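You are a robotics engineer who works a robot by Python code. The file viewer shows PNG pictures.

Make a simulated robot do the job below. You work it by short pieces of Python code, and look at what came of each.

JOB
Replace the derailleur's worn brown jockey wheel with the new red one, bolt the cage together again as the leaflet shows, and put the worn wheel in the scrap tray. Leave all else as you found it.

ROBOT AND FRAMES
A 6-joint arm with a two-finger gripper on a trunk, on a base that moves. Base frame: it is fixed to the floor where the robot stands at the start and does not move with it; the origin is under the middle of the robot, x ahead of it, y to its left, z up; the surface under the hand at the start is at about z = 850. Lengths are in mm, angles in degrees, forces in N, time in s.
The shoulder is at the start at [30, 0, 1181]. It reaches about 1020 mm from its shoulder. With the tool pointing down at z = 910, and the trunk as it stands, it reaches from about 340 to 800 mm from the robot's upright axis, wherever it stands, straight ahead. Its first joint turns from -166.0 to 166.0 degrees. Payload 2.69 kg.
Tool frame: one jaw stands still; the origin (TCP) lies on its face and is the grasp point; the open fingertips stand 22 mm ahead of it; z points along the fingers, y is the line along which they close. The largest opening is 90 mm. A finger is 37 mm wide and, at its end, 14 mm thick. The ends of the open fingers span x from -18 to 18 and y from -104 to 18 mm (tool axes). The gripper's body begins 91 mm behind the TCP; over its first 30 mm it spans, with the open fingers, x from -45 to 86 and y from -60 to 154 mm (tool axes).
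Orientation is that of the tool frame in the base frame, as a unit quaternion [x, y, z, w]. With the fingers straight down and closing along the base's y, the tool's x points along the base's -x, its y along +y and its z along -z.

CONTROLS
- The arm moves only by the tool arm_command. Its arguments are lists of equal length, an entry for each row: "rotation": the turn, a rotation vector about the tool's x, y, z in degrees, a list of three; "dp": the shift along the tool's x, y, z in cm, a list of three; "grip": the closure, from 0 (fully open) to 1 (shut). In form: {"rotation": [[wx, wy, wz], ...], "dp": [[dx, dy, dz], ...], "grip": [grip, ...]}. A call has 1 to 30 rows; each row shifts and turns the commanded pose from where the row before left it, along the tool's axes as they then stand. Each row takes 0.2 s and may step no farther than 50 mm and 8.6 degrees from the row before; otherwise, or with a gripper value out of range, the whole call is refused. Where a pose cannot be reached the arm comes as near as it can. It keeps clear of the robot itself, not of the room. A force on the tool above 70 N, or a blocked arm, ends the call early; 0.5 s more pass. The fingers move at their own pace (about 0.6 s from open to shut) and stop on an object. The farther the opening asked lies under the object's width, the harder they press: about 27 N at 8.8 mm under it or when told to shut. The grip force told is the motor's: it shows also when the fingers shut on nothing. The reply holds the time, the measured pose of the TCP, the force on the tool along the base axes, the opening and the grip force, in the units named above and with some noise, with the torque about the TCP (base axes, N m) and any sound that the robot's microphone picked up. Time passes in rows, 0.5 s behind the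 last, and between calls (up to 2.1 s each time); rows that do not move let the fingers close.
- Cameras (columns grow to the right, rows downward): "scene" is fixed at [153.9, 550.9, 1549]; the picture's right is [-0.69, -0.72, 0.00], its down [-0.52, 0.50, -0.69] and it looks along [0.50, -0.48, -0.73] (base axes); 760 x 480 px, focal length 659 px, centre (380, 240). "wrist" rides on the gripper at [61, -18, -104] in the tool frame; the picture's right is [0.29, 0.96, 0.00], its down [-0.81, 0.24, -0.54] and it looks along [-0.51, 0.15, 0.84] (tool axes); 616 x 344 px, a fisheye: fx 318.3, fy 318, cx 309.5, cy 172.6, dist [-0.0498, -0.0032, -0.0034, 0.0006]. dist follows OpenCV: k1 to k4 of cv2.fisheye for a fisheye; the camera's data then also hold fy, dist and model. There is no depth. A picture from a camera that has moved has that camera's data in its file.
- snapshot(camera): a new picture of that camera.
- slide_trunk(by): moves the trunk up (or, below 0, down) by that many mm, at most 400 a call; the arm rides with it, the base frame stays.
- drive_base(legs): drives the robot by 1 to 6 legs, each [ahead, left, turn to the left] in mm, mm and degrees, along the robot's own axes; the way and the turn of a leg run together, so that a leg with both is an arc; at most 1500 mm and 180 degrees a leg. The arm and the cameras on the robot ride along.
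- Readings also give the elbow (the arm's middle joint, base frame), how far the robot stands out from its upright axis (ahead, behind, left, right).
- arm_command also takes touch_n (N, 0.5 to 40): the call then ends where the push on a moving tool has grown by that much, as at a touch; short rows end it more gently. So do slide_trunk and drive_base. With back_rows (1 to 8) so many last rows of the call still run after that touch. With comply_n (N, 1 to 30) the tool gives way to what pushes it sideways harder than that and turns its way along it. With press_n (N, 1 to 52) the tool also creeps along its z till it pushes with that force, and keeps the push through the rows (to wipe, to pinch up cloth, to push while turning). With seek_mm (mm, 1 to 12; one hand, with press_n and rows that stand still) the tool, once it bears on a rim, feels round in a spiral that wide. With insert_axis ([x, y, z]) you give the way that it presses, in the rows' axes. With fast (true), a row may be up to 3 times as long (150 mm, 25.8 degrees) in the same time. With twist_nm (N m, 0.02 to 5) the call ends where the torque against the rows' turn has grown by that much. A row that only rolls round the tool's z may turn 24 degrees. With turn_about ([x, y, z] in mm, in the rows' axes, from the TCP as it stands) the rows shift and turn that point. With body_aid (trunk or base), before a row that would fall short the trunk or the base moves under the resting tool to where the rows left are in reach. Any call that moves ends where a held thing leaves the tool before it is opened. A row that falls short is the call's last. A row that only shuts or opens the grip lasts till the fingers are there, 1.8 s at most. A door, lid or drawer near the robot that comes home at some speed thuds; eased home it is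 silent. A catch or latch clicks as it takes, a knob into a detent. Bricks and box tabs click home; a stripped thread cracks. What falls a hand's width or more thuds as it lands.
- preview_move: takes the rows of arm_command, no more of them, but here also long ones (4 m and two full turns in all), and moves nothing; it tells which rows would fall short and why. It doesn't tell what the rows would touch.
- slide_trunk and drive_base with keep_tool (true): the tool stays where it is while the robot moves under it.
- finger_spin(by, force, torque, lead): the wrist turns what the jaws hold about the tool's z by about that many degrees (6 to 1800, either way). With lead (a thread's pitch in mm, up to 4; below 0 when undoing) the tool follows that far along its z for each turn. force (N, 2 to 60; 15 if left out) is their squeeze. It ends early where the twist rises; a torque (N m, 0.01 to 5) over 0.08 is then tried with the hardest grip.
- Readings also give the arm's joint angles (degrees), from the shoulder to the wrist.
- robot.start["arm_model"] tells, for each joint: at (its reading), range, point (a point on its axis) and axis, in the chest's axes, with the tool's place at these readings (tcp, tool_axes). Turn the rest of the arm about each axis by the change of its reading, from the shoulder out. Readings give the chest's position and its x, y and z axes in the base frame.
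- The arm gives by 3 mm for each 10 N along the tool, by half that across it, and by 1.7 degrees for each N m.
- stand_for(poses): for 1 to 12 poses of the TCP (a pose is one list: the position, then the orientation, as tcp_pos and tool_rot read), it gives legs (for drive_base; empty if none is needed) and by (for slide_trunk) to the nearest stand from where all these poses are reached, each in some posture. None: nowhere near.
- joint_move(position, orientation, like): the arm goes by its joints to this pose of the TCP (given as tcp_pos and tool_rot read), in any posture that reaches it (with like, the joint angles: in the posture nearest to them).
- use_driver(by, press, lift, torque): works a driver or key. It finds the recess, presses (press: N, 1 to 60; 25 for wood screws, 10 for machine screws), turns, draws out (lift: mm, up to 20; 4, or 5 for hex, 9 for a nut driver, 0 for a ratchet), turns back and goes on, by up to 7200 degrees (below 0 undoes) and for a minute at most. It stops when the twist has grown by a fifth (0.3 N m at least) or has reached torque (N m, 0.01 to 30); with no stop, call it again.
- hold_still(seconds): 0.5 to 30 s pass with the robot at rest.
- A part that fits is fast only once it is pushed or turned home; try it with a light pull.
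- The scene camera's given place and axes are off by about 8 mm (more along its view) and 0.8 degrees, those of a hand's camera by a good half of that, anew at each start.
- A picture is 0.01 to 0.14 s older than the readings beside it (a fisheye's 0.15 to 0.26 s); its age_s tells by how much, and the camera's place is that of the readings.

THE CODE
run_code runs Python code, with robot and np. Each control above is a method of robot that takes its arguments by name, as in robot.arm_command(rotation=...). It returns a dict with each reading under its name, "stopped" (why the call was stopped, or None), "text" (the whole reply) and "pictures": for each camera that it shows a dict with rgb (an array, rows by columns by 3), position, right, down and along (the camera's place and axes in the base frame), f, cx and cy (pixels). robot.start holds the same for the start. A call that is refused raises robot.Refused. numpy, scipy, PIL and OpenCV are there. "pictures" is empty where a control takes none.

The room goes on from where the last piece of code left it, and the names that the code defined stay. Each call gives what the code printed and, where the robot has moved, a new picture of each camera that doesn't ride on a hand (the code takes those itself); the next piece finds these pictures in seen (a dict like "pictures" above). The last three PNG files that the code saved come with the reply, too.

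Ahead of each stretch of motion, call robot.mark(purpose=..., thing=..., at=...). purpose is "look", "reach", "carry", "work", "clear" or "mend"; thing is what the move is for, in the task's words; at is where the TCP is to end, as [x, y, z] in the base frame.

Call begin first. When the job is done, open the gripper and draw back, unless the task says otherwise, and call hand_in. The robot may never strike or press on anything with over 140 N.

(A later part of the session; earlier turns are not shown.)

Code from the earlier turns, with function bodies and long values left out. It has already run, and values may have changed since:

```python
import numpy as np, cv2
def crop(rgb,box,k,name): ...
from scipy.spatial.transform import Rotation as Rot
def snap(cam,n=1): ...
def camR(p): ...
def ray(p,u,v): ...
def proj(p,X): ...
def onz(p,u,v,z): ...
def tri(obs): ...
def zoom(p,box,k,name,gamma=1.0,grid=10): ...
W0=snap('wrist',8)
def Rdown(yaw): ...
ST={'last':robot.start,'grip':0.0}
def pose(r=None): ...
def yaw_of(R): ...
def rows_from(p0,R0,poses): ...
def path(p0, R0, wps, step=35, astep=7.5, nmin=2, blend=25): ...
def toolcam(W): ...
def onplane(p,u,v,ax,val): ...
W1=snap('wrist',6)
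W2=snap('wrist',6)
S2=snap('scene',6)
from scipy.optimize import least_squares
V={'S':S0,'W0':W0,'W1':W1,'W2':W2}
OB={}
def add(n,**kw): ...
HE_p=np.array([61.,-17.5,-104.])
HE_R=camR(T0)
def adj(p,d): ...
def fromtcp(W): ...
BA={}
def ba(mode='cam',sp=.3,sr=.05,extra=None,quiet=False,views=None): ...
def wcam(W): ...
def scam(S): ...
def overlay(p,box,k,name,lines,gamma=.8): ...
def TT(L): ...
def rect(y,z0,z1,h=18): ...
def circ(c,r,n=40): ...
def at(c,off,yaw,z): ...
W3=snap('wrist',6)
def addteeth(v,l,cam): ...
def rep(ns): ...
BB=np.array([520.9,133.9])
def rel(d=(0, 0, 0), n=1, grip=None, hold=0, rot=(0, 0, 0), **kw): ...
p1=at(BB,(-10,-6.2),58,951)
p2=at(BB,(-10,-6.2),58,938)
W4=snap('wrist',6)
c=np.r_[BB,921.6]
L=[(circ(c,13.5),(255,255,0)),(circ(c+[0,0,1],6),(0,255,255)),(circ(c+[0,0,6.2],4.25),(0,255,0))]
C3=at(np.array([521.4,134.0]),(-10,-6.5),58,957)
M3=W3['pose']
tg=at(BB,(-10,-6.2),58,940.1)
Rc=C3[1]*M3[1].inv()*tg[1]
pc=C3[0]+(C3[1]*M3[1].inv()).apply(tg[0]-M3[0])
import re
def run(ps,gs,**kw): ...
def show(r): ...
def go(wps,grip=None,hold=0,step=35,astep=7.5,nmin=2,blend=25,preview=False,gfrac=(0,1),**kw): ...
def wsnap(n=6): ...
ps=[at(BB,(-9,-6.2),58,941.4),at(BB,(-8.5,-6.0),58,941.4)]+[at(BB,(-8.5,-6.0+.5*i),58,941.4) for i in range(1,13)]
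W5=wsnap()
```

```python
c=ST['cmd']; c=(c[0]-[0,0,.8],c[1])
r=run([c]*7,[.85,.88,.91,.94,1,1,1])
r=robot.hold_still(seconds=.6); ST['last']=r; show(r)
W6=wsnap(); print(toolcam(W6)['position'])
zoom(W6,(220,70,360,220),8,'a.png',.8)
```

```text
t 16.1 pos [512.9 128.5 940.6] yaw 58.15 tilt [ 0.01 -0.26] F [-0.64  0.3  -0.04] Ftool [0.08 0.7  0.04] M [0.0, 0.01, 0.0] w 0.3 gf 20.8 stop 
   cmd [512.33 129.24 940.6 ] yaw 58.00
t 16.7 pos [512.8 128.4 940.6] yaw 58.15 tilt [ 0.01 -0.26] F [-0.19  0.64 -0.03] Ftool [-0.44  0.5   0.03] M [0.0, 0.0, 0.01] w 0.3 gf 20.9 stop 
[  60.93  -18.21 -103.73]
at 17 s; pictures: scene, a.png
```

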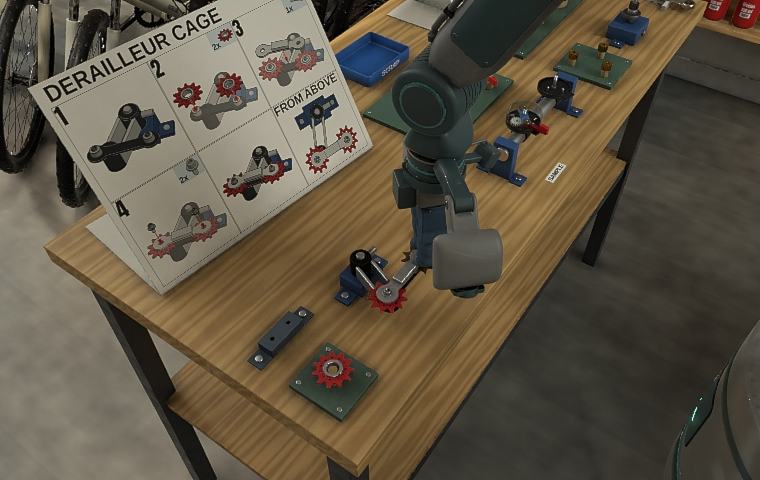

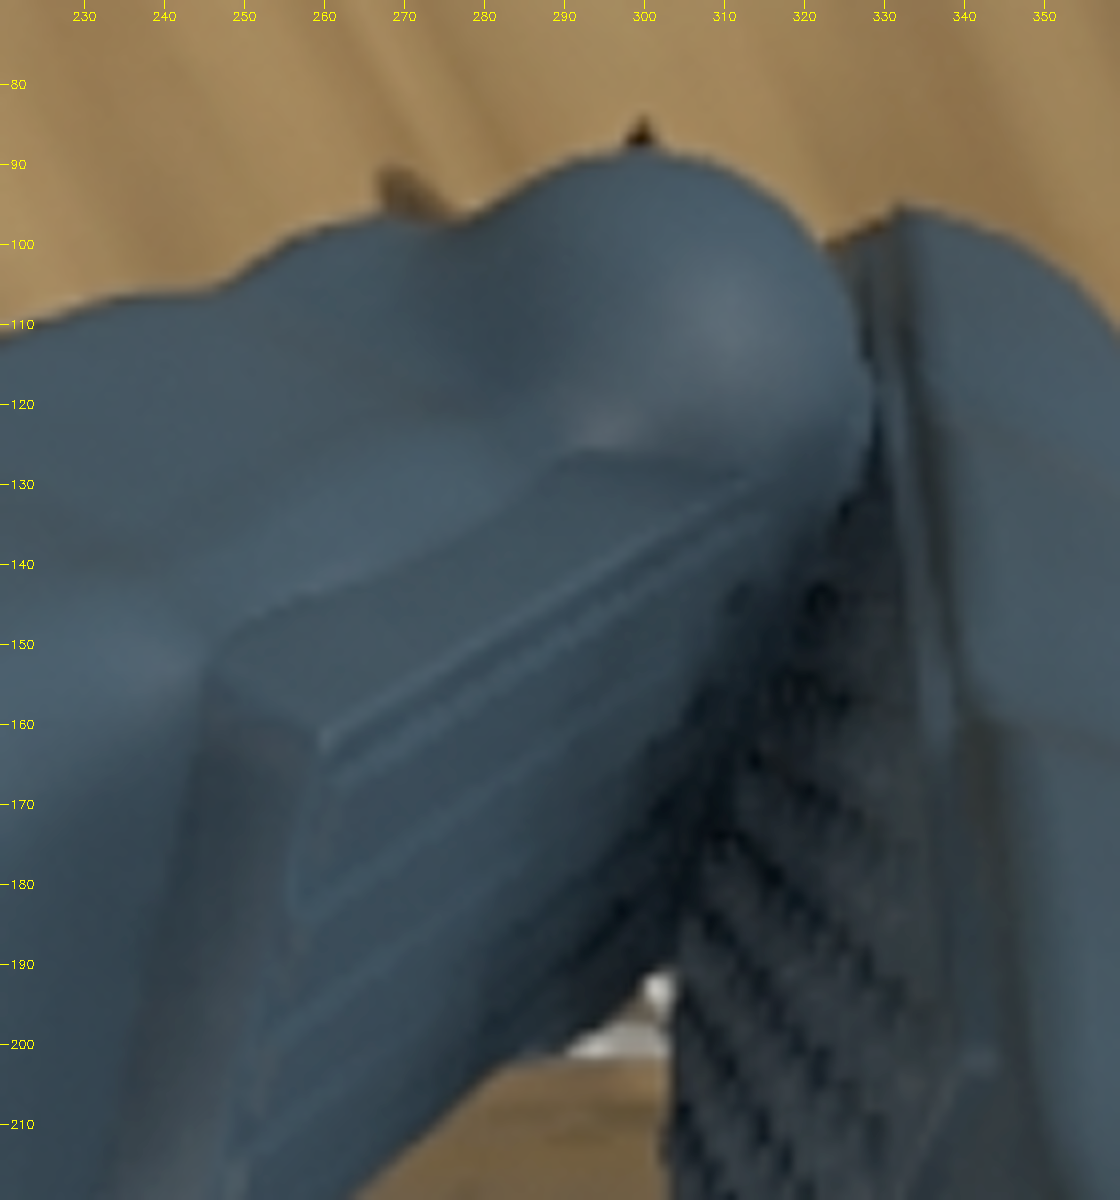

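```python
V['W4']=W4; V['W5']=W5
add('boltBrown',W4=(290,155.2),W5=(295.2,148.8)); add('discB',W4=(290.5,147.5),W5=(295.3,141))
addteeth('W4',[(297,88.8),(273.3,185)],wcam(W4)); addteeth('W5',[(302.2,83),(276.8,179)],wcam(W5))
OB['discB'].pop('W4'); OB['discB'].pop('W5')
P=ba('tcp',quiet=True,sp=.5,sr=.25,extra=lambda X,C:[(X['discB'][2]-918.0)/1.0]); rep(['boltBrown','boltRed','discB','hole1','hole2','hbolt1','newwheel','blueC1']); print(BA['x'][12:12+6*6].reshape(-1,6))
def tcam():
    q=dict(W0); q['position']=HE_p.copy(); q['right'],q['down'],q['along']=HE_R.T; return adj(q,BA['x'][6:12])
TC=tcam(); print(TC['position'])
for y in (2,3,4):
    print(y,[onplane(TC,*uv,1,y) for uv in [(326,99),(304.5,160),(338,203),(301,281),(329,122)]])
zoom(W6,(200,70,400,300),5,'a.png',.7)
zoom(W2,(170,55,320,240),6,'b.png',.7)
S6=snap('scene',6); zoom(S6,(380,190,480,300),10,'c.png',.6)
```

```text
tcp cost 47.1 scene [-4.09  1.39 -4.86 -0.78 -0.05  0.26] wrist [ 0.06  4.36  7.31 -0.24 -0.19 -0.32] +- [0.82 1.1  1.44 0.2  0.24 0.27] in tool [-7.26  2.26  3.83]
boltBrown [520.26 134.83 924.95] {'S': (0.2, 0.2), 'W0': (0.8, 0.8), 'W1': (-0.0, 0.0), 'W2': (0.1, -0.0), 'W3': (0.1, 0.2), 'W4': (0.1, -0.2), 'W5': (-0.3, -0.2)}
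boltRed [506.35 207.29 925.08] {'S': (0.4, 0.2), 'W0': (0.8, 0.4), 'W2': (-0.0, -0.3)}
discB [520.42 134.97 918.22] {'S': (-0.2, -0.3), 'W1': (0.4, -0.6), 'W2': (-0.4, 0.2), 'W0': (-0.4, -0.4), 'W3': (-0.1, 0.1)}
hole1 [589.89 301.83 867.15] {'S': (-0.1, -0.1), 'W0': (-0.2, 0.1), 'W3': (0.1, 0.0)}
hole2 [584.14 331.3  866.98] {'S': (-0.0, -0.0), 'W0': (0.0, -0.2), 'W3': (-0.0, 0.0)}
hbolt1 [595.13 275.28 856.43] {'S': (-0.0, -0.0), 'W0': (-0.0, 0.1), 'W3': (0.1, -0.0)}
newwheel [492.34 310.74 881.8 ] {'S': (-0.1, 0.0), 'W0': (-0.3, 0.1), 'W2': (0.2, 0.1)}
blueC1 [581.14 132.55 854.63] {'S': (0.1, 0.0), 'W0': (-0.2, 0.0), 'W2': (-0.1, 0.1)}
[[ 0.2   0.04  0.04  0.04  0.14 -0.18]
 [-0.18  0.05 -0.15 -0.16  0.01 -0.14]
 [ 0.34  0.39  0.03 -0.32 -0.39  0.83]
 [ 0.   -0.04 -0.22  0.06  0.13 -0.15]
 [ 0.01  0.07  0.25 -0.04  0.06 -0.09]
 [-0.37 -0.43  0.19  0.28 -0.11 -0.04]]
[  53.74  -15.24 -100.17]
2 [array([17.21,  2.  , 13.56]), array([-11.29,   2.  ,  14.39]), array([ 16.72,   2.  , -48.71]), array([-11.09,   2.  , -48.42]), array([17.16,  2.  , -8.27])]
3 [array([15.09,  3.  , 20.16]), array([-15.06,   3.  ,  21.04]), array([ 14.57,   3.  , -45.73]), array([-14.85,   3.  , -45.41]), array([15.04,  3.  , -2.94])]
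4 [array([12.98,  4.  , 26.76]), array([-18.83,   4.  ,  27.68]), array([ 12.43,   4.  , -42.74]), array([-18.61,   4.  , -42.41]), array([12.92,  4.  ,  2.39])]
at 17 s; pictures: a.png, b.png, c.png
```

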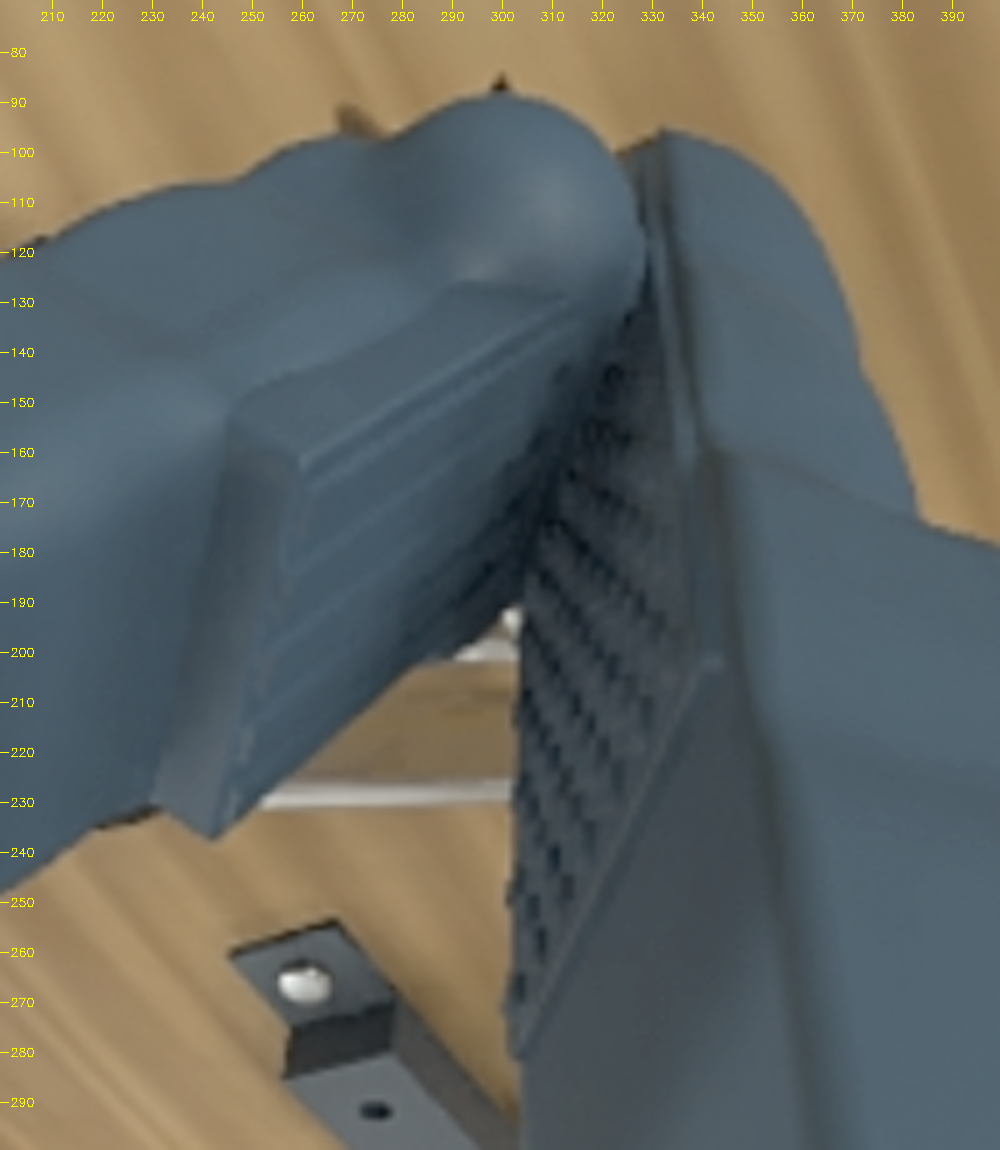

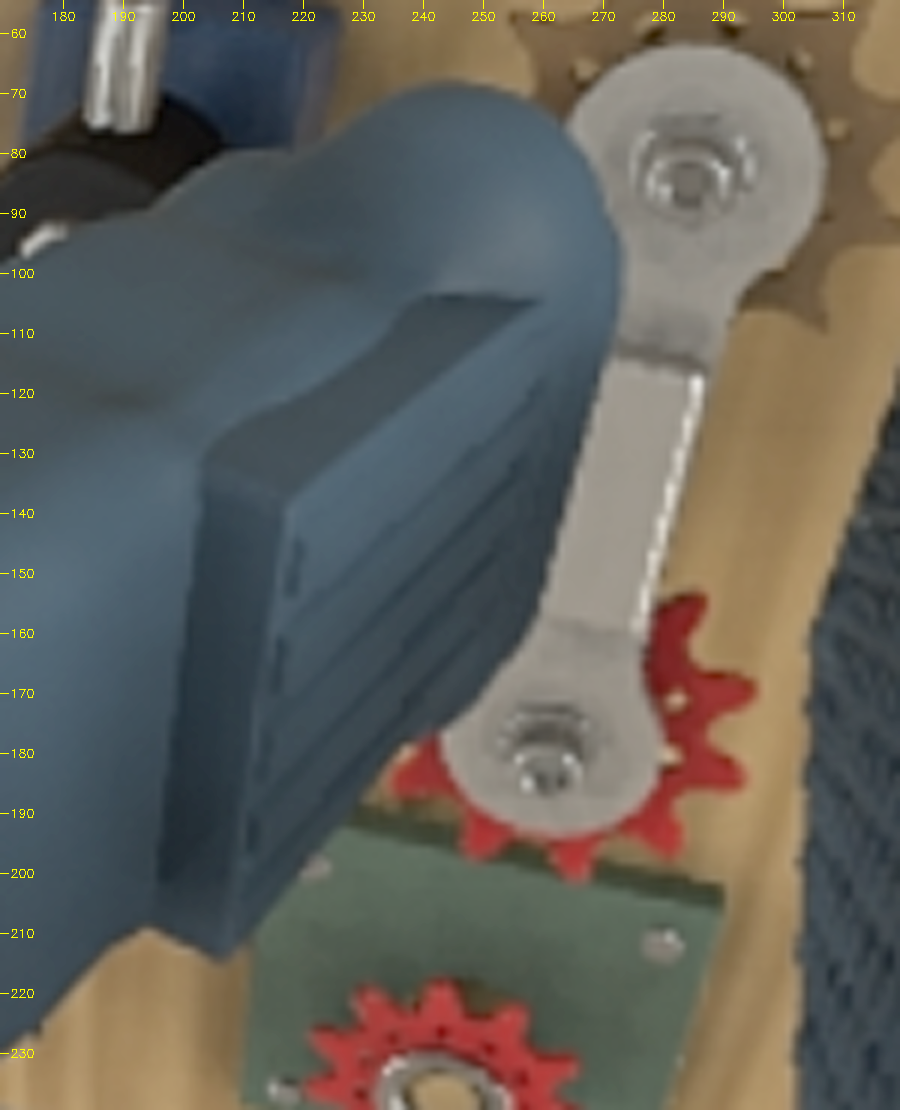

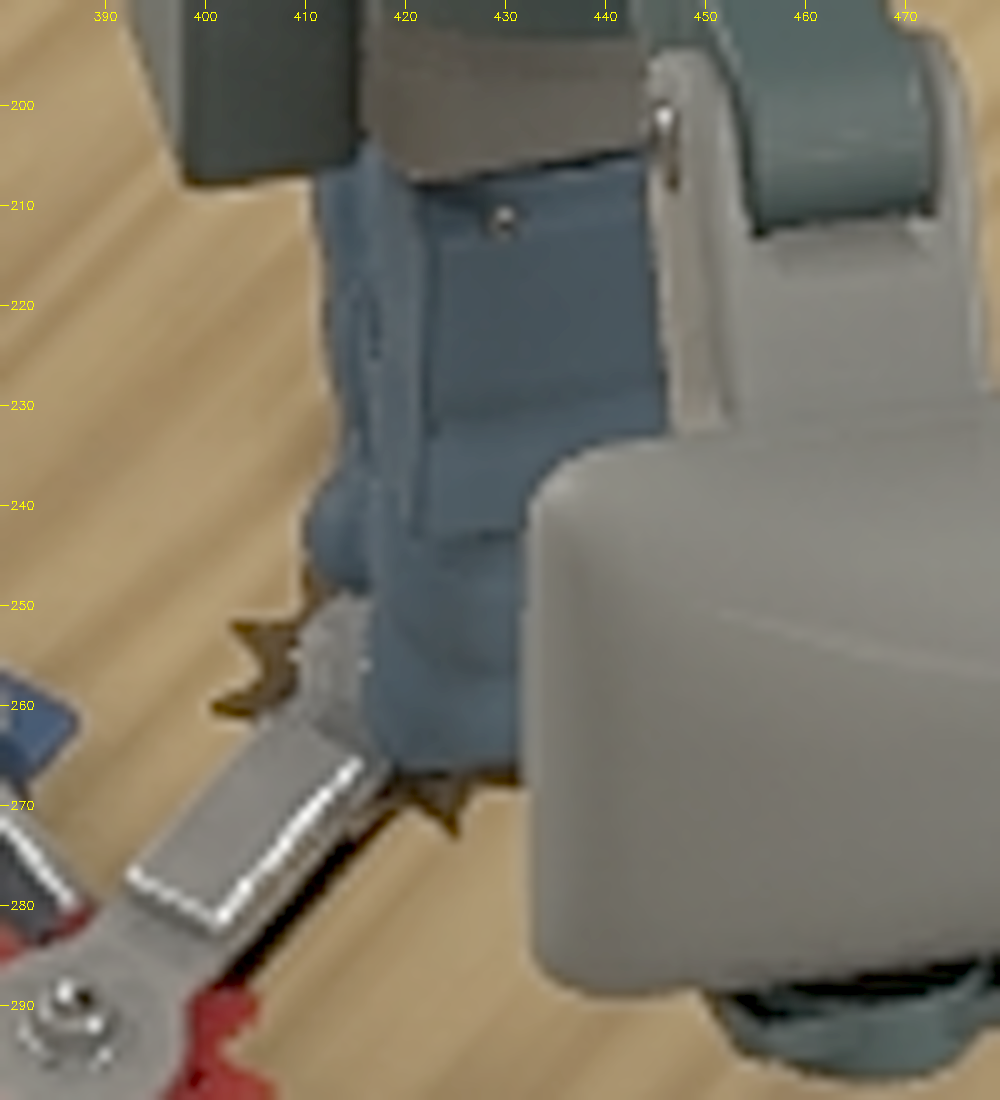

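```python
ws=[90,24.6,18.3,.3]
RN=[(79.5,111),(205,133),(217,138.5),(259.5,162)]; RF=[(86.5,184),(197,209),(208,214),(243,237)]; FN=[(89,74),(245,99),(259.5,104.5),(313,130)]
def rotyz(P,piv,a):
    P=np.array(P,float); c,s=np.cos(a),np.sin(a); y=P[...,1]-piv[0]; z=P[...,2]-piv[1]
    return np.stack([P[...,0],piv[0]+c*y-s*z,piv[1]+s*y+c*z],-1)
def f(x):
    piv=x[:2]; a=np.r_[x[2:5],0]; h=x[5]; r=[]
    for i in range(4):
        r+=list(proj(TC,rotyz([h,x[6],x[7]],piv,a[i]))-RN[i])+list(proj(TC,rotyz([-h,x[6],x[7]],piv,a[i]))-RF[i])+list(proj(TC,rotyz([h,x[8],x[9]],piv,a[i]))-FN[i])
    return np.array(r)
s=least_squares(f,[-45,-85,.9,.25,.18,14,-15,-30,0,0]); print(s.x,np.degrees(s.x[2:5]),np.abs(s.fun).max())
piv=s.x[:2]; angs=np.r_[s.x[2:5],0]; padR=s.x[6:8]; padF=s.x[8:10]
sil={3:[(300,88.5),(310,90.3),(320,97),(326,107),(329,119),(290,90.5)],2:[(245,68),(257,70.5),(266,78),(271,88),(273,99),(271,112),(267,127),(262,148),(258,161),(235,70)],
1:[(230,64),(245,68),(254,80),(257,93),(252,120),(246,148),(218,67)],0:[(75,48.5),(85,51),(91,59),(63,53)]}
def tool_of(cam,ps):
    p,R=ps; q=dict(cam); q['position']=R.inv().apply(cam['position']-p)
    for k in ('right','down','along'): q[k]=R.inv().apply(cam[k])
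    return q
rays=[(TC['position'],ray(TC,*uv),i,1) for i,l in sil.items() for uv in l]
c2=tool_of(scam(S2),W2['pose']); rays+=[(c2['position'],ray(c2,*uv),2,.3) for uv in [(402,212),(405,216),(410,216.5),(415,216),(421,210.3),(428,203)]]
def g(x):
    r=[]
    for o,d,i,w in rays:
        c=rotyz([0,x[0],x[1]],piv,angs[i]); Q=c+np.linspace(-1,1,81)[:,None]*[x[3],0,0]; v=Q-o
        r.append(w*(np.linalg.norm(v-np.outer(v@d,d),axis=1).min()-x[2]))
    return np.array(r)
s2=least_squares(g,[-7,2,9,9]); print(s2.x,s2.fun)
for w,a in zip(ws,angs): print(w,rotyz([0,*s2.x[:2]],piv,a),rotyz([0,*padF],piv,a),rotyz([0,*padR],piv,a))
```

```text
[-45.52 -83.31   1.03   0.31   0.24  13.23 -15.52 -35.15  -1.82  -7.98] [58.74 17.49 13.65] 1.2184095231291963
[-6.99 -0.53 10.97 11.44] [ 0.06  0.24  0.16 -0.21 -0.23 -0.35  0.22  0.37  0.12 -0.2  -0.11  0.14  0.15  0.34  0.11 -0.05  0.09  0.32 -0.19 -0.23  0.04  0.24 -0.27  0.18
  0.03 -0.75  0.   -0.13 -0.02 -0.39 -0.05 -0.02 -0.02]
90 [  0.   -96.28  -7.42] [  0.   -87.23  -6.87] [  0.   -71.12 -32.68]
24.6 [  0.   -33.64   7.22] [  0.   -26.48   1.66] [  0.   -31.38 -28.36]
18.3 [  0.   -27.62   6.22] [  0.   -20.84   0.2 ] [  0.   -27.74 -29.43]
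0.3 [ 0.   -6.99 -0.53] [ 0.   -1.82 -7.98] [  0.   -15.52 -35.15]
at 17 s; pictures: none, as the robot has not moved
```

```python
AM=robot.start['arm_model']; JI=[0,1,3,4,5,6]
Jat=np.array(AM['at']); Jp=np.array(AM['point']); Ja=np.array(AM['axis']); Jr=np.array(AM['range'])
def fk(q,chest=np.array([3.,.5,1180.])):
    p=np.array(AM['tcp'],float); R=Rot.from_matrix(np.array(AM['tool_axes']).T); pts=[p]
    for j in JI[::-1]:
        r=Rot.from_rotvec(Ja[j]/np.linalg.norm(Ja[j])*np.radians(q[j]-Jat[j])); pts=[Jp[j]+r.apply(x-Jp[j]) for x in pts]+[Jp[j]]; R=r*R
    Rc=Rot.from_rotvec([0,.0026,0]); pts=[chest+Rc.apply(x) for x in pts]
    return pts[0],Rc*R,pts
def ik(p,R,q0,**kw):
    def f(x):
        q=np.zeros(7); q[JI]=x; a,b,_=fk(q,**kw); return np.r_[a-p,np.degrees((b.inv()*R).as_rotvec())*4]
    s=least_squares(f,np.array(q0,float)[JI]); q=np.zeros(7); q[JI]=s.x; return q,np.linalg.norm(s.fun)
q=np.array(ST['last']['joint angles']); print(q,fk(q)[0],yaw_of(fk(q)[1]),pose()[0])
zoom(W1,(175,0,250,55),14,'a.png',.8); zoom(W3,(140,0,200,40),14,'b.png',.8); zoom(W0,(310,25,385,115),12,'c.png',.8)
cS=BA['C']['S']
for n,uv,z in [('tip',(491,239.5),865.3),('bend',(436.5,213.8),865.3),('short',(423.7,226.2),865.3),('nr1',(461,254.8),863),('nr2',(465.7,257),863),('nr3',(488.2,230),863),('nr4',(483.6,227.8),863),('fr1',(416.3,232.5),863),('fr2',(420.8,234.6),863),('fr3',(443.7,209),863),('fr4',(439.7,207),863),('nrbot',(465.7,262),851.5),('cb1',(435,223.8),854),('cb2',(431,228.5),854),('cb3',(471.5,241.8),854),('cb4',(467.5,246.5),854)]: print(n,onz(cS,*uv,z))
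rep(['keytip','keyshort','rail1','rail2','rail3'])
```

```text
[-15.1  36.5   0.  113.2  -0.4  30.3 -42.8] [509.1  129.08 941.9 ] 58.251287034970915 [512.8 128.4 940.6]
tip [502.27   5.04 865.3 ]
bend [590.99  22.46 865.3 ]
short [586.71  54.33 865.3 ]
nr1 [513.97  55.61 863.  ]
nr2 [506.73  54.01 863.  ]
nr3 [518.17  -8.4  863.  ]
nr4 [525.62  -7.03 863.  ]
fr1 [586.93  69.39 863.  ]
fr2 [579.57  67.76 863.  ]
fr3 [591.84   5.59 863.  ]
fr4 [598.85   6.71 863.  ]
nrbot [506.51  52.67 851.5 ]
cb1 [585.61  30.56 854.  ]
cb2 [583.18  41.8  854.  ]
cb3 [524.63  19.49 854.  ]
cb4 [522.66  30.51 854.  ]
keytip [501.96   5.68 866.06] {'S': (-0.1, -0.0), 'W0': (-0.0, -0.1)}
keyshort [585.77  55.57 866.97] {'S': (-0.1, -0.0), 'W1': (0.0, -0.0)}
rail1 [509.79  55.52 863.52] {'S': (-0.1, -0.1), 'W0': (-0.0, -0.1)}
rail2 [582.48  69.06 864.28] {'S': (0.1, 0.1), 'W0': (-0.0, 0.1)}
rail3 [521.26  -6.75 864.06] {'S': (0.4, 0.2), 'W0': (0.0, 0.4)}
at 17 s; pictures: a.png, b.png, c.png
```

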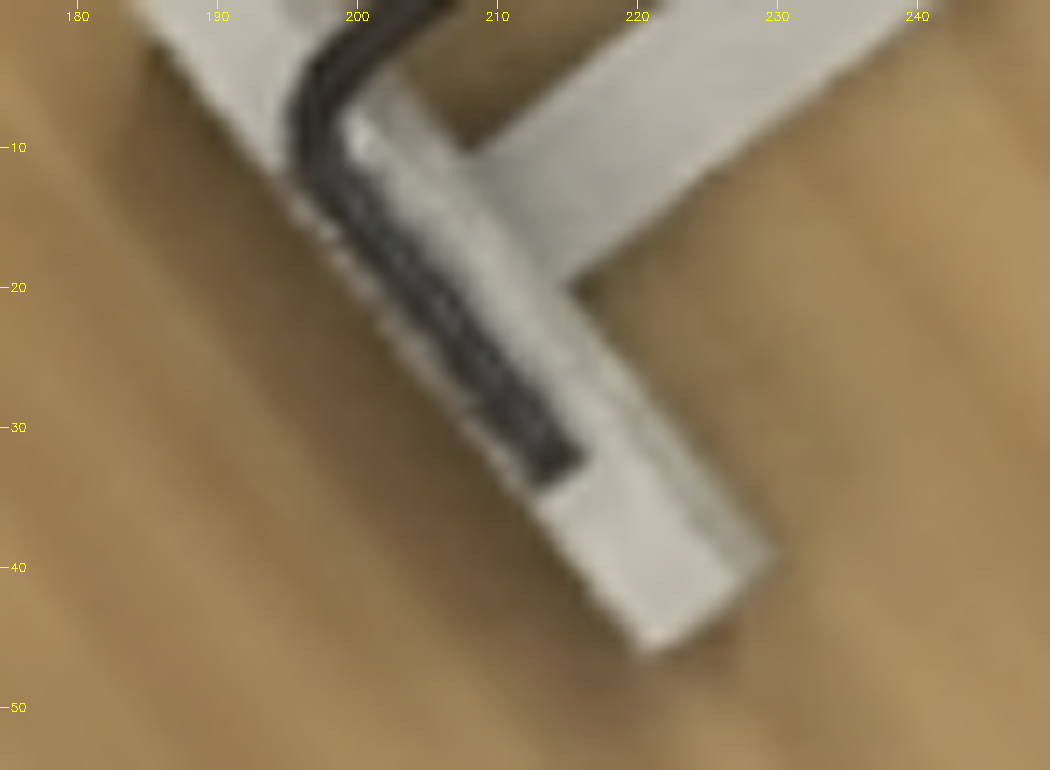

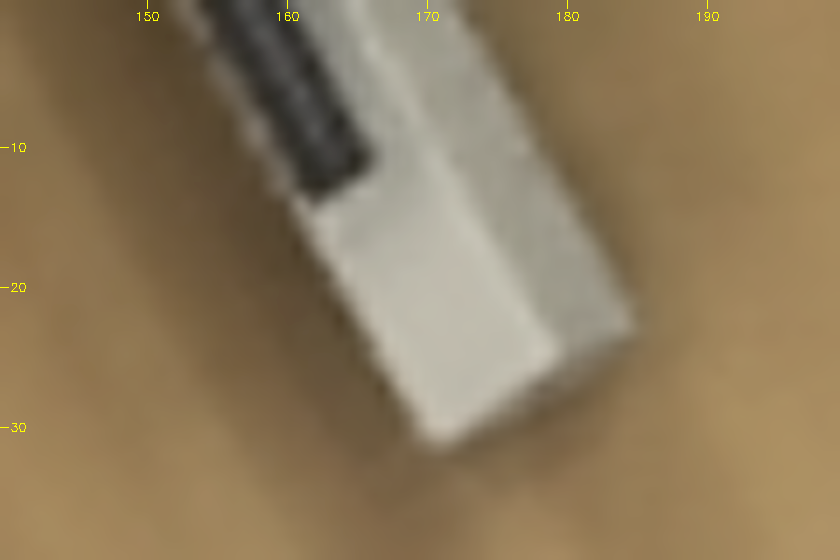

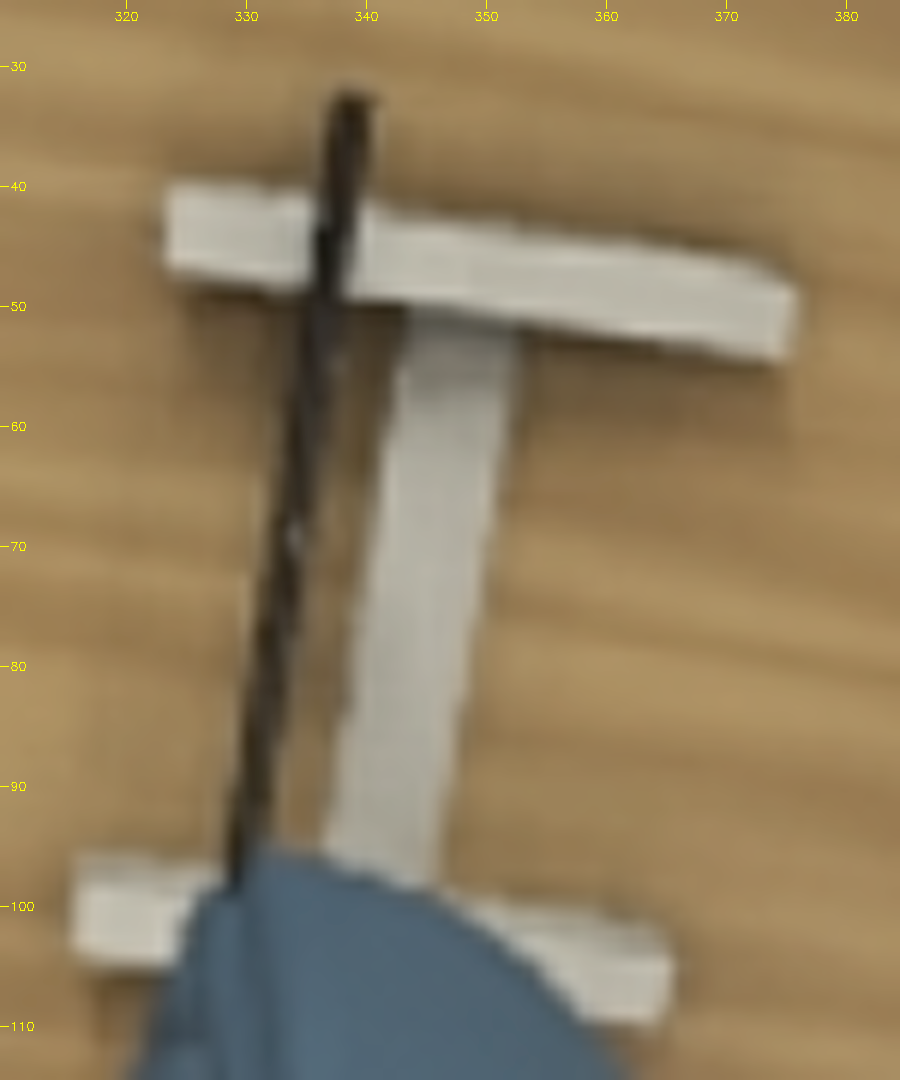

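```python
KT=np.array([502.1,5.4,866.0]); ka=10.7; ke=np.array([np.cos(np.radians(ka)),np.sin(np.radians(ka)),0])
AL=14
Rpick=Rdown(180+ka)*Rot.from_euler('x',-AL,degrees=True)
def Rup(h,pitch=0):
    z=np.array([np.cos(np.radians(h)),np.sin(np.radians(h)),0]); x=np.array([0,0,1.]); return Rot.from_matrix(np.c_[x,np.cross(z,x),z])*Rot.from_euler('y',-pitch,degrees=True)
ppick=KT-Rpick.apply([-58,.8,8])
q0=np.array(ST['last']['joint angles'])
def follow(poses,q,pr=True):
    out=[]
    for p,R in poses:
        q,e=ik(p,R,q); out.append(q)
        if pr: print(p,q,'%.1f'%e,'elbow',fk(q)[2][4])
    return np.array(out)
H2=np.array([584.1,331.3,867.])
for g7 in (-180,180):
    q,e=ik(ppick,Rpick,[-5,40,0,110,0,30,g7]); print('pick',ppick,q,e)
for h in (-30,-50,-70,-90,0,30):
    R=Rup(h); p=H2-[0,0,10]-R.apply([-58,.8,8])
    for s in ([-45,60,0,100,90,80,90],[-45,60,0,100,-90,-80,-90],[-45,60,0,100,-90,80,0]):
        q,e=ik(p,R,s); print(h,q,'%.1f'%e,fk(q)[2][4])
```

```text
pick [558.59  18.83 873.57] [  -8.22   47.57    0.    106.87  -30.55   28.38 -155.11] 4.826706576748008e-13
pick [558.59  18.83 873.57] [ -8.22  47.57   0.   106.87 -30.55  28.38 204.89] 2.6791091127191123e-13
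-30 [-53.06  74.3    0.    85.36  83.5  -87.58 159.8 ] 0.0 [ 271.    321.37 1252.31]
-30 [-53.06  74.3    0.    85.36 -96.51  87.59 -20.2 ] 0.0 [ 271.    321.36 1252.3 ]
-30 [-53.06  74.3    0.    85.36 -96.51  87.59 -20.2 ] 0.0 [ 271.    321.36 1252.3 ]
-50 [-52.64  81.78   0.    63.32 100.42 -97.18 145.76] 0.0 [ 276.97  324.26 1199.46]
-50 [-52.64  81.78   0.    63.32 -79.58  97.19 -34.23] 0.0 [ 276.97  324.26 1199.46]
-50 [-52.64  81.78   0.    63.32 -79.58  97.19 -34.23] 0.0 [ 276.97  324.26 1199.46]
-70 [-50.05  98.65   0.    23.46 107.09 244.91 125.94] 0.0 [ 283.61  303.51 1080.51]
-70 [ -50.04   98.65    0.     23.46  -72.9  -244.91  -54.06] 0.0 [ 283.61  303.51 1080.5 ]
-70 [-50.04  98.65   0.    23.46 -72.9  115.09 -54.06] 0.0 [ 283.61  303.51 1080.5 ]
-90 [-47.45 102.36   0.    11.6  112.66 235.03 122.55] 46.4 [ 292.11  286.34 1055.14]
-90 [ -47.45  102.36    0.     11.6   -67.34 -235.02  -57.44] 46.4 [ 292.11  286.34 1055.13]
-90 [-47.45 102.36   0.    11.6  -67.34 124.98 -57.44] 46.4 [ 292.11  286.34 1055.14]
0 [-47.08  69.33   0.   107.66 227.12  87.95  -2.19] 0.0 [ 297.85  288.84 1286.8 ]
0 [ -47.08   69.33    0.    107.66   47.12  -87.94 -182.2 ] 0.0 [ 297.84  288.84 1286.81]
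0 [ -47.08   69.33    0.    107.66 -132.88   87.95   -2.19] 0.0 [ 297.85  288.84 1286.8 ]
30 [-31.45  68.66   0.   116.28 181.45  94.94   0.14] 0.0 [ 364.52  205.29 1291.4 ]
30 [ -31.45   68.66    0.    116.28    1.46  -94.93 -179.87] 0.0 [ 364.52  205.29 1291.41]
30 [ -31.45   68.66    0.    116.28 -178.55   94.94    0.14] 0.0 [ 364.52  205.29 1291.4 ]
at 17 s; pictures: none, as the robot has not moved
```

```python
robot.mark(purpose='reach',thing='hex key',at=ppick.round(0).tolist())
c=ST['cmd']
wps=[(c[0]+[0,0,35],c[1]),(np.array([535,75,985.]),Rdown(125)),(ppick+[0,0,42],Rpick)]
print(go(wps,grip=.9,preview=True))
r=go(wps,grip=.9,gfrac=(.3,1),hold=2,astep=8)
W7=wsnap(); S7=snap('scene',6); print(toolcam(W7)['position'],r['joint angles'])
kb=KT+91.5*ke; kn=np.array([-ke[1],ke[0],0]); L=[(np.array([KT+ke*t for t in np.linspace(0,91.5,20)]+[kb+33.5*kn]),(255,255,0))]
overlay(wcam(W7),(120,0,460,300),4,'a.png',L,.8)
```

```text
every row is in reach
t 21.4 pos [559.9  19.  918. ] yaw -169.33 tilt [  2.3  -13.61] F [0.11 0.26 0.07] Ftool [ 0.16 -0.21 -0.13] M [0.0, -0.02, -0.02] w 8.2 gf 0.0 stop 
   cmd [558.59  18.83 915.57] yaw -169.30
[  59.56  -16.99 -101.97] [-8.2, 42.2, 0.0, 108.2, -27.0, 31.9, -159.1]
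at 21 s; pictures: scene, a.png
```

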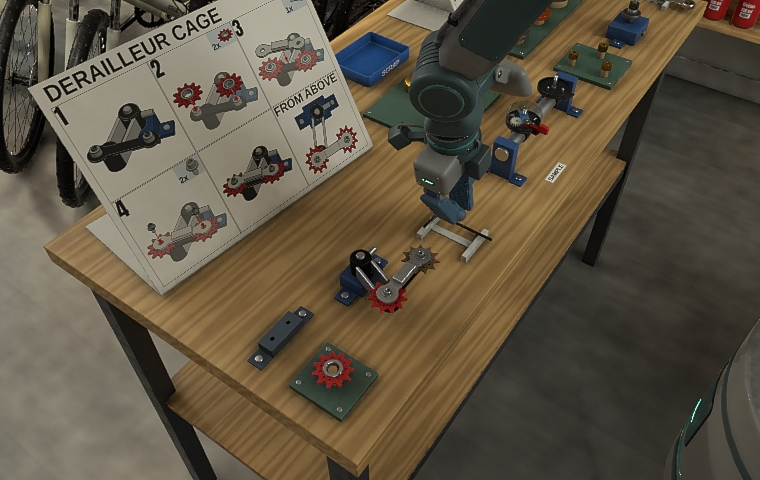

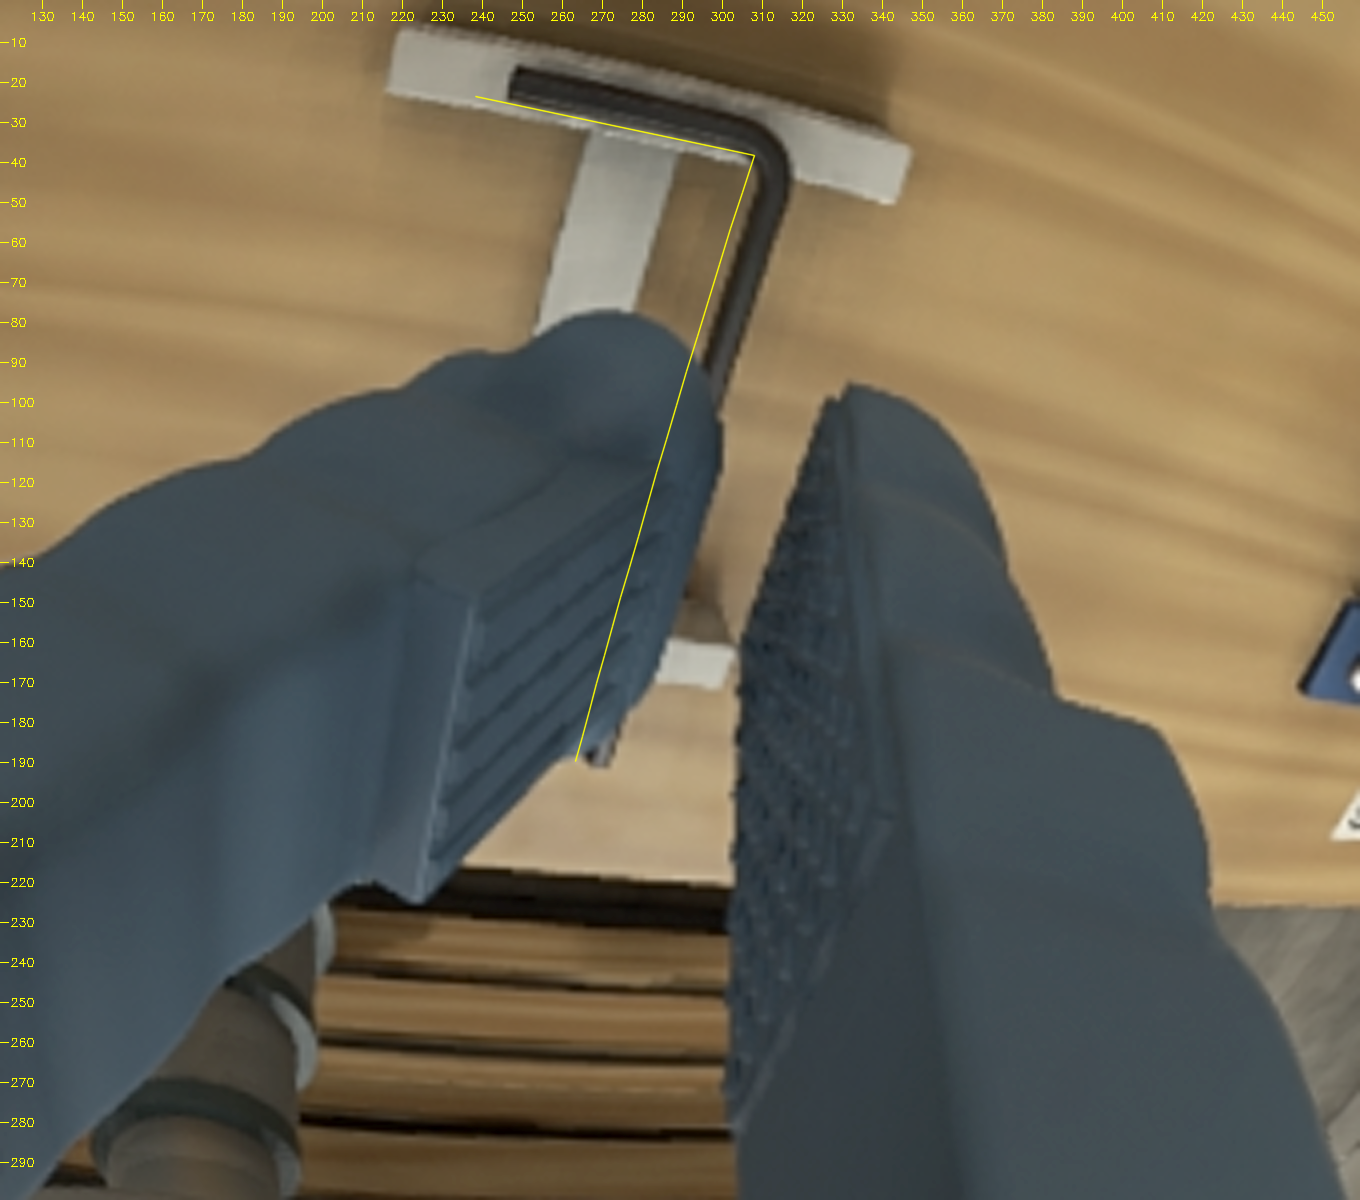

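```python
V['W7']=W7
add('keyshort',W7=(247.3,19.8),W3=(163.8,12.3),W1=(214.6,33.4)); add('keytip',W7=(269.3,190.3),W0=(338.7,32.2),S=(490.9,239.2))
for n in ('rail1','rail2','rail3'): OB.pop(n)
add('fr1',S=(416.3,232.3),W1=(221,46.3),W3=(170.5,31.6),W7=(219,6.8),W0=(364.8,110))
add('fr2',S=(420.8,234.6),W1=(227.2,41.3),W3=(179.6,25),W7=(216,22))
add('fr4',S=(439.9,206.8),W7=(347.7,36.5),W0=(315.2,104))
add('fr3',S=(443.9,208.9),W7=(343,50.8))
add('nr4',S=(483.8,227.8),W7=(303,161.3),W0=(323,46.8)); add('nr3',S=(488.2,229.9),W7=(299.5,171.7),W0=(323.5,39.9))
add('nr1',S=(461,254.8),W0=(375,55)); add('nr2',S=(465.7,257),W0=(376,48.5))
EX=lambda X,C:[(X['discB'][2]-918.0)/1.0]
for m in ('cam','tcp'):
    P=ba(m,quiet=True,sp=.7,sr=.3,extra=EX); rep(['boltBrown','boltRed','hole2','keytip','keyshort','fr1','fr2','fr3','fr4','nr1','nr3','nr4']); print(BA['x'][12:12+6*7].reshape(-1,6))
    TC=tcam(); print([onplane(TC,*uv,1,3) for uv in [(326,99),(304.5,160),(338,203),(301,281)]])
    print([onz(BA['C']['W7'],*uv,BA['P']['keyshort'][2]) for uv in [(311.5,50),(305.5,70),(299.3,90),(270,24.5),(300,31.5)]])
```

```text
cam cost 50.4 scene [-1.71 -0.42 -5.55 -0.78 -0.2   0.4 ] wrist [-0.82  4.55  6.33 -0.16 -0.24 -0.29] +- [0.67 1.   1.19 0.18 0.21 0.25] in tool [-7.16  1.31  2.91]
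boltBrown [521.61 133.09 924.96] {'S': (0.2, 0.2), 'W0': (0.8, 0.7), 'W1': (-0.1, 0.1), 'W2': (0.1, -0.1), 'W3': (0.1, 0.2), 'W4': (0.1, -0.1), 'W5': (-0.2, -0.2)}
boltRed [507.81 205.71 925.2 ] {'S': (0.3, 0.2), 'W0': (1.0, 0.4), 'W2': (-0.0, -0.4)}
hole2 [586.36 329.85 866.59] {'S': (-0.0, -0.0), 'W0': (0.1, -0.1), 'W3': (-0.1, 0.0)}
keytip [503.17   3.52 866.54] {'S': (0.4, -0.2), 'W0': (0.0, 0.1), 'W7': (-0.1, -0.1)}
keyshort [587.88  53.19 865.93] {'S': (-0.0, 0.0), 'W1': (0.0, -0.1), 'W7': (0.0, 0.0), 'W3': (-0.0, 0.1)}
fr1 [588.77  67.73 863.72] {'S': (-0.1, -0.2), 'W1': (0.2, 0.0), 'W3': (0.0, -0.1), 'W7': (-0.1, -0.0), 'W0': (-0.4, 0.1)}
fr2 [581.45  66.01 862.82] {'S': (-0.1, -0.1), 'W1': (0.1, -0.1), 'W3': (-0.1, -0.1), 'W7': (-0.1, -0.0)}
fr3 [592.78   3.84 863.73] {'S': (0.1, -0.1), 'W7': (-0.0, -0.0)}
fr4 [600.41   5.23 863.34] {'S': (-0.3, 0.1), 'W7': (0.1, 0.1), 'W0': (0.0, -0.0)}
nr1 [515.41  54.5  863.48] {'S': (-0.2, -0.1), 'W0': (-0.0, -0.2)}
nr3 [518.83  -9.86 862.71] {'S': (0.3, 0.5), 'W7': (0.1, 0.1), 'W0': (0.1, 0.5)}
nr4 [526.51  -8.08 863.37] {'S': (-0.2, 0.1), 'W7': (0.1, 0.1), 'W0': (0.1, -0.1)}
[[-0.07  0.09 -0.33 -0.11 -0.01 -0.17]
 [-0.27  0.27  0.63 -0.09  0.06 -0.09]
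 [ 0.94 -0.16 -0.11 -0.22 -0.47  1.05]
 [-0.19  0.43  0.    0.11  0.04 -0.24]
 [ 0.27 -0.16  0.1   0.03  0.13 -0.06]
 [-0.42 -0.52  0.38  0.24 -0.03 -0.08]
 [-0.17  0.25 -0.38 -0.07  0.01 -0.11]]
[array([13.  ,  3.  , 26.54]), array([-19.1 ,   3.  ,  27.74]), array([ 12.48,   3.  , -43.47]), array([-18.74,   3.  , -43.01])]
[array([586.47,  19.18, 865.93]), array([576.13,  17.02, 865.93]), array([565.47,  14.95, 865.93]), array([589.77,  42.73, 865.93]), array([592.37,  28.52, 865.93])]
tcp cost 49.6 scene [-3.4   0.16 -9.38 -0.77 -0.17  0.31] wrist [-0.95  4.79  6.19 -0.14 -0.35 -0.36] +- [0.68 1.   1.21 0.18 0.22 0.26] in tool [-7.32  1.22  2.66]
boltBrown [521.83 134.26 925.06] {'S': (0.3, 0.2), 'W0': (0.8, 0.8), 'W1': (-0.0, 0.1), 'W2': (0.1, -0.0), 'W3': (0.1, 0.2), 'W4': (0.1, -0.2), 'W5': (-0.3, -0.2)}
boltRed [507.94 207.07 925.01] {'S': (0.4, 0.2), 'W0': (0.9, 0.4), 'W2': (-0.0, -0.4)}
hole2 [586.58 331.86 866.2 ] {'S': (-0.0, -0.0), 'W0': (0.1, -0.2), 'W3': (-0.1, 0.0)}
keytip [503.11   4.44 867.36] {'S': (0.5, -0.3), 'W0': (0.2, -0.0), 'W7': (-0.1, -0.2)}
keyshort [588.14  54.49 866.08] {'S': (-0.1, 0.1), 'W1': (-0.1, -0.2), 'W7': (-0.1, 0.0), 'W3': (-0.1, 0.0)}
fr1 [589.01  69.09 863.81] {'S': (-0.2, -0.1), 'W1': (0.1, 0.0), 'W3': (0.1, -0.0), 'W7': (-0.0, 0.0), 'W0': (-0.2, 0.2)}
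fr2 [581.65  67.37 863.07] {'S': (-0.2, 0.0), 'W1': (0.0, -0.1), 'W3': (-0.1, -0.0), 'W7': (-0.1, 0.0)}
fr3 [593.18   4.7  863.92] {'S': (0.2, -0.1), 'W7': (-0.0, -0.1)}
fr4 [600.85   6.12 863.51] {'S': (-0.3, 0.1), 'W7': (0.0, 0.1), 'W0': (-0.1, 0.0)}
nr1 [515.58  55.46 863.58] {'S': (-0.3, -0.1), 'W0': (-0.0, -0.3)}
nr3 [518.84  -8.99 863.45] {'S': (0.3, 0.3), 'W7': (0.1, 0.0), 'W0': (0.2, 0.4)}
nr4 [526.56  -7.21 864.06] {'S': (-0.1, 0.0), 'W7': (0.1, -0.0), 'W0': (0.1, -0.1)}
[[ 0.43  0.28  0.06 -0.18  0.15 -0.11]
 [-0.16  0.34 -0.27 -0.18  0.   -0.09]
 [ 0.8   0.02 -0.25 -0.19 -0.39  0.85]
 [ 0.01  0.05 -0.33  0.13  0.07 -0.18]
 [-0.1  -0.03  0.44  0.    0.02 -0.12]
 [-0.6  -0.61  0.38  0.29 -0.12 -0.05]
 [-0.37  0.11  0.22  0.04 -0.02 -0.2 ]]
[array([11.98,  3.  , 28.89]), array([-20.76,   3.  ,  30.09]), array([ 11.83,   3.  , -43.04]), array([-19.74,   3.  , -42.58])]
[array([586.78,  20.13, 866.08]), array([576.35,  17.92, 866.08]), array([565.57,  15.81, 866.08]), array([590.09,  43.9 , 866.08]), array([592.73,  29.57, 866.08])]
at 21 s; pictures: none, as the robot has not moved
```

```python
q=dict(W0); q['position']=HE_p.copy(); q['right'],q['down'],q['along']=HE_R.T
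TCF=adj(q,np.array([.06,4.36,7.31,-.24,-.19,-.32]))   # wrist camera in the fingers' frame
P=ba('cam',quiet=True,sp=.7,sr=.3,extra=EX)
def ffpose(C):
    R=Rot.from_matrix(camR(C)@camR(TCF).T); return C['position']-R.apply(TCF['position']),R
ff=ffpose(BA['C']['W7']); print(ff[0],yaw_of(ff[1]),ST['cmd'][0])
KT=np.array([503.17,3.45,866.0]); ka=10.65; ke=np.array([np.cos(np.radians(ka)),np.sin(np.radians(ka)),0])
off=ST['cmd'][0]-ff[0]; print('cmd - seen',off)
def kp(y,z): return (KT-Rpick.apply([-58,y,z])+off,Rpick)
r=go([kp(-1.5,26)],step=15,nmin=3)
r=go([kp(-1.0,4)],step=2,touch_n=2.5)
W8=wsnap(); zoom(W8,(200,0,400,260),4,'a.png',.8)
```

```text
cam cost 50.4 scene [-1.71 -0.42 -5.55 -0.78 -0.2   0.4 ] wrist [-0.82  4.55  6.33 -0.16 -0.24 -0.29] +- [0.67 1.   1.19 0.18 0.21 0.25] in tool [-7.16  1.31  2.91]
[558.67  19.56 916.89] -169.3209818119666 [558.59  18.83 915.57]
cmd - seen [-0.08 -0.72 -1.32]
t 22.5 pos [560.1  16.8 891.7] yaw -169.44 tilt [  2.28 -13.62] F [-0.1  0.7 -0.4] Ftool [ 0.03 -0.78  0.22] M [-0.01, -0.05, -0.03] w 8.2 gf 0.2 stop 
   cmd [559.18  18.25 890.27] yaw -169.30
t 25.7 pos [559.5  12.1 871.3] yaw -169.44 tilt [  2.28 -13.62] F [-0.4 -0.4  0.3] Ftool [-0.47  0.38 -0.21] M [0.01, 0.02, -0.03] w 8.2 gf 0.1 stop stopped in row 13: the force on the tool changed by as much as was ask
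   cmd [559.99  13.96 870.92] yaw -169.30
at 26 s; pictures: scene, a.png
```

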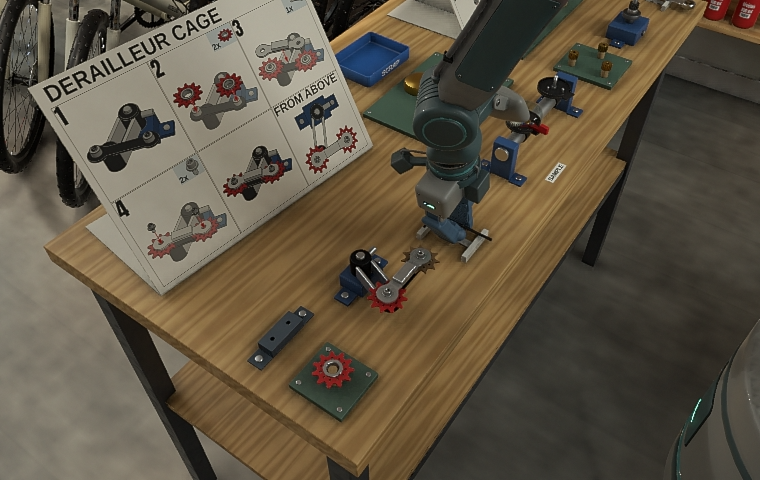

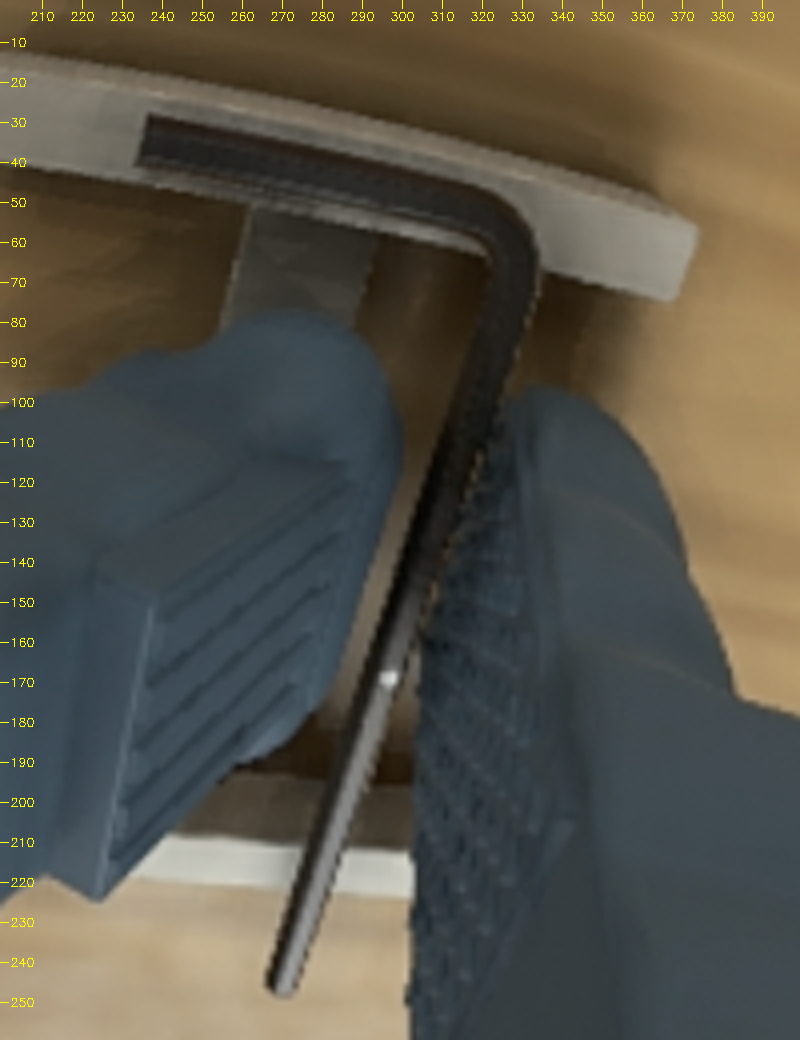

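```python
for z in (6,7,8): print([onplane(TCF,*uv,2,z) for uv in [(328,70),(312,123),(296.5,170),(269.5,246)]])
print(toolcam(W8)['position'])
```

```text
[array([30.03, -1.8 ,  6.  ]), array([ 9.27, -1.1 ,  6.  ]), array([-11.84,  -0.98,   6.  ]), array([-57.25,  -1.88,   6.  ])]
[array([29.81, -1.67,  7.  ]), array([ 8.85, -0.97,  7.  ]), array([-12.45,  -0.85,   7.  ]), array([-58.3 ,  -1.75,   7.  ])]
[array([29.58, -1.54,  8.  ]), array([ 8.43, -0.83,  8.  ]), array([-13.07,  -0.71,   8.  ]), array([-59.34,  -1.63,   8.  ])]
[  61.18  -19.06 -104.64]
at 26 s; pictures: none, as the robot has not moved
```

```python
kn=np.array([-ke[1],ke[0],0])
c=ST['cmd']; c=(c[0]+kn*1.5+[0,0,.1],c[1])
r=run([c]*6,[.9,.92,.95,1,1,1])
CPICK=ST['cmd']; W9=wsnap(); zoom(W9,(200,0,400,260),4,'a.png',.8)
```

```text
t 27.1 pos [560.2  14.2 871. ] yaw -169.44 tilt [  2.29 -13.73] F [ 0.33 -0.64  0.82] Ftool [ 0.2   0.87 -0.63] M [-0.01, -0.04, -0.02] w 4.0 gf 24.5 stop 
   cmd [559.71  15.44 871.02] yaw -169.30
at 27 s; pictures: scene, a.png
```

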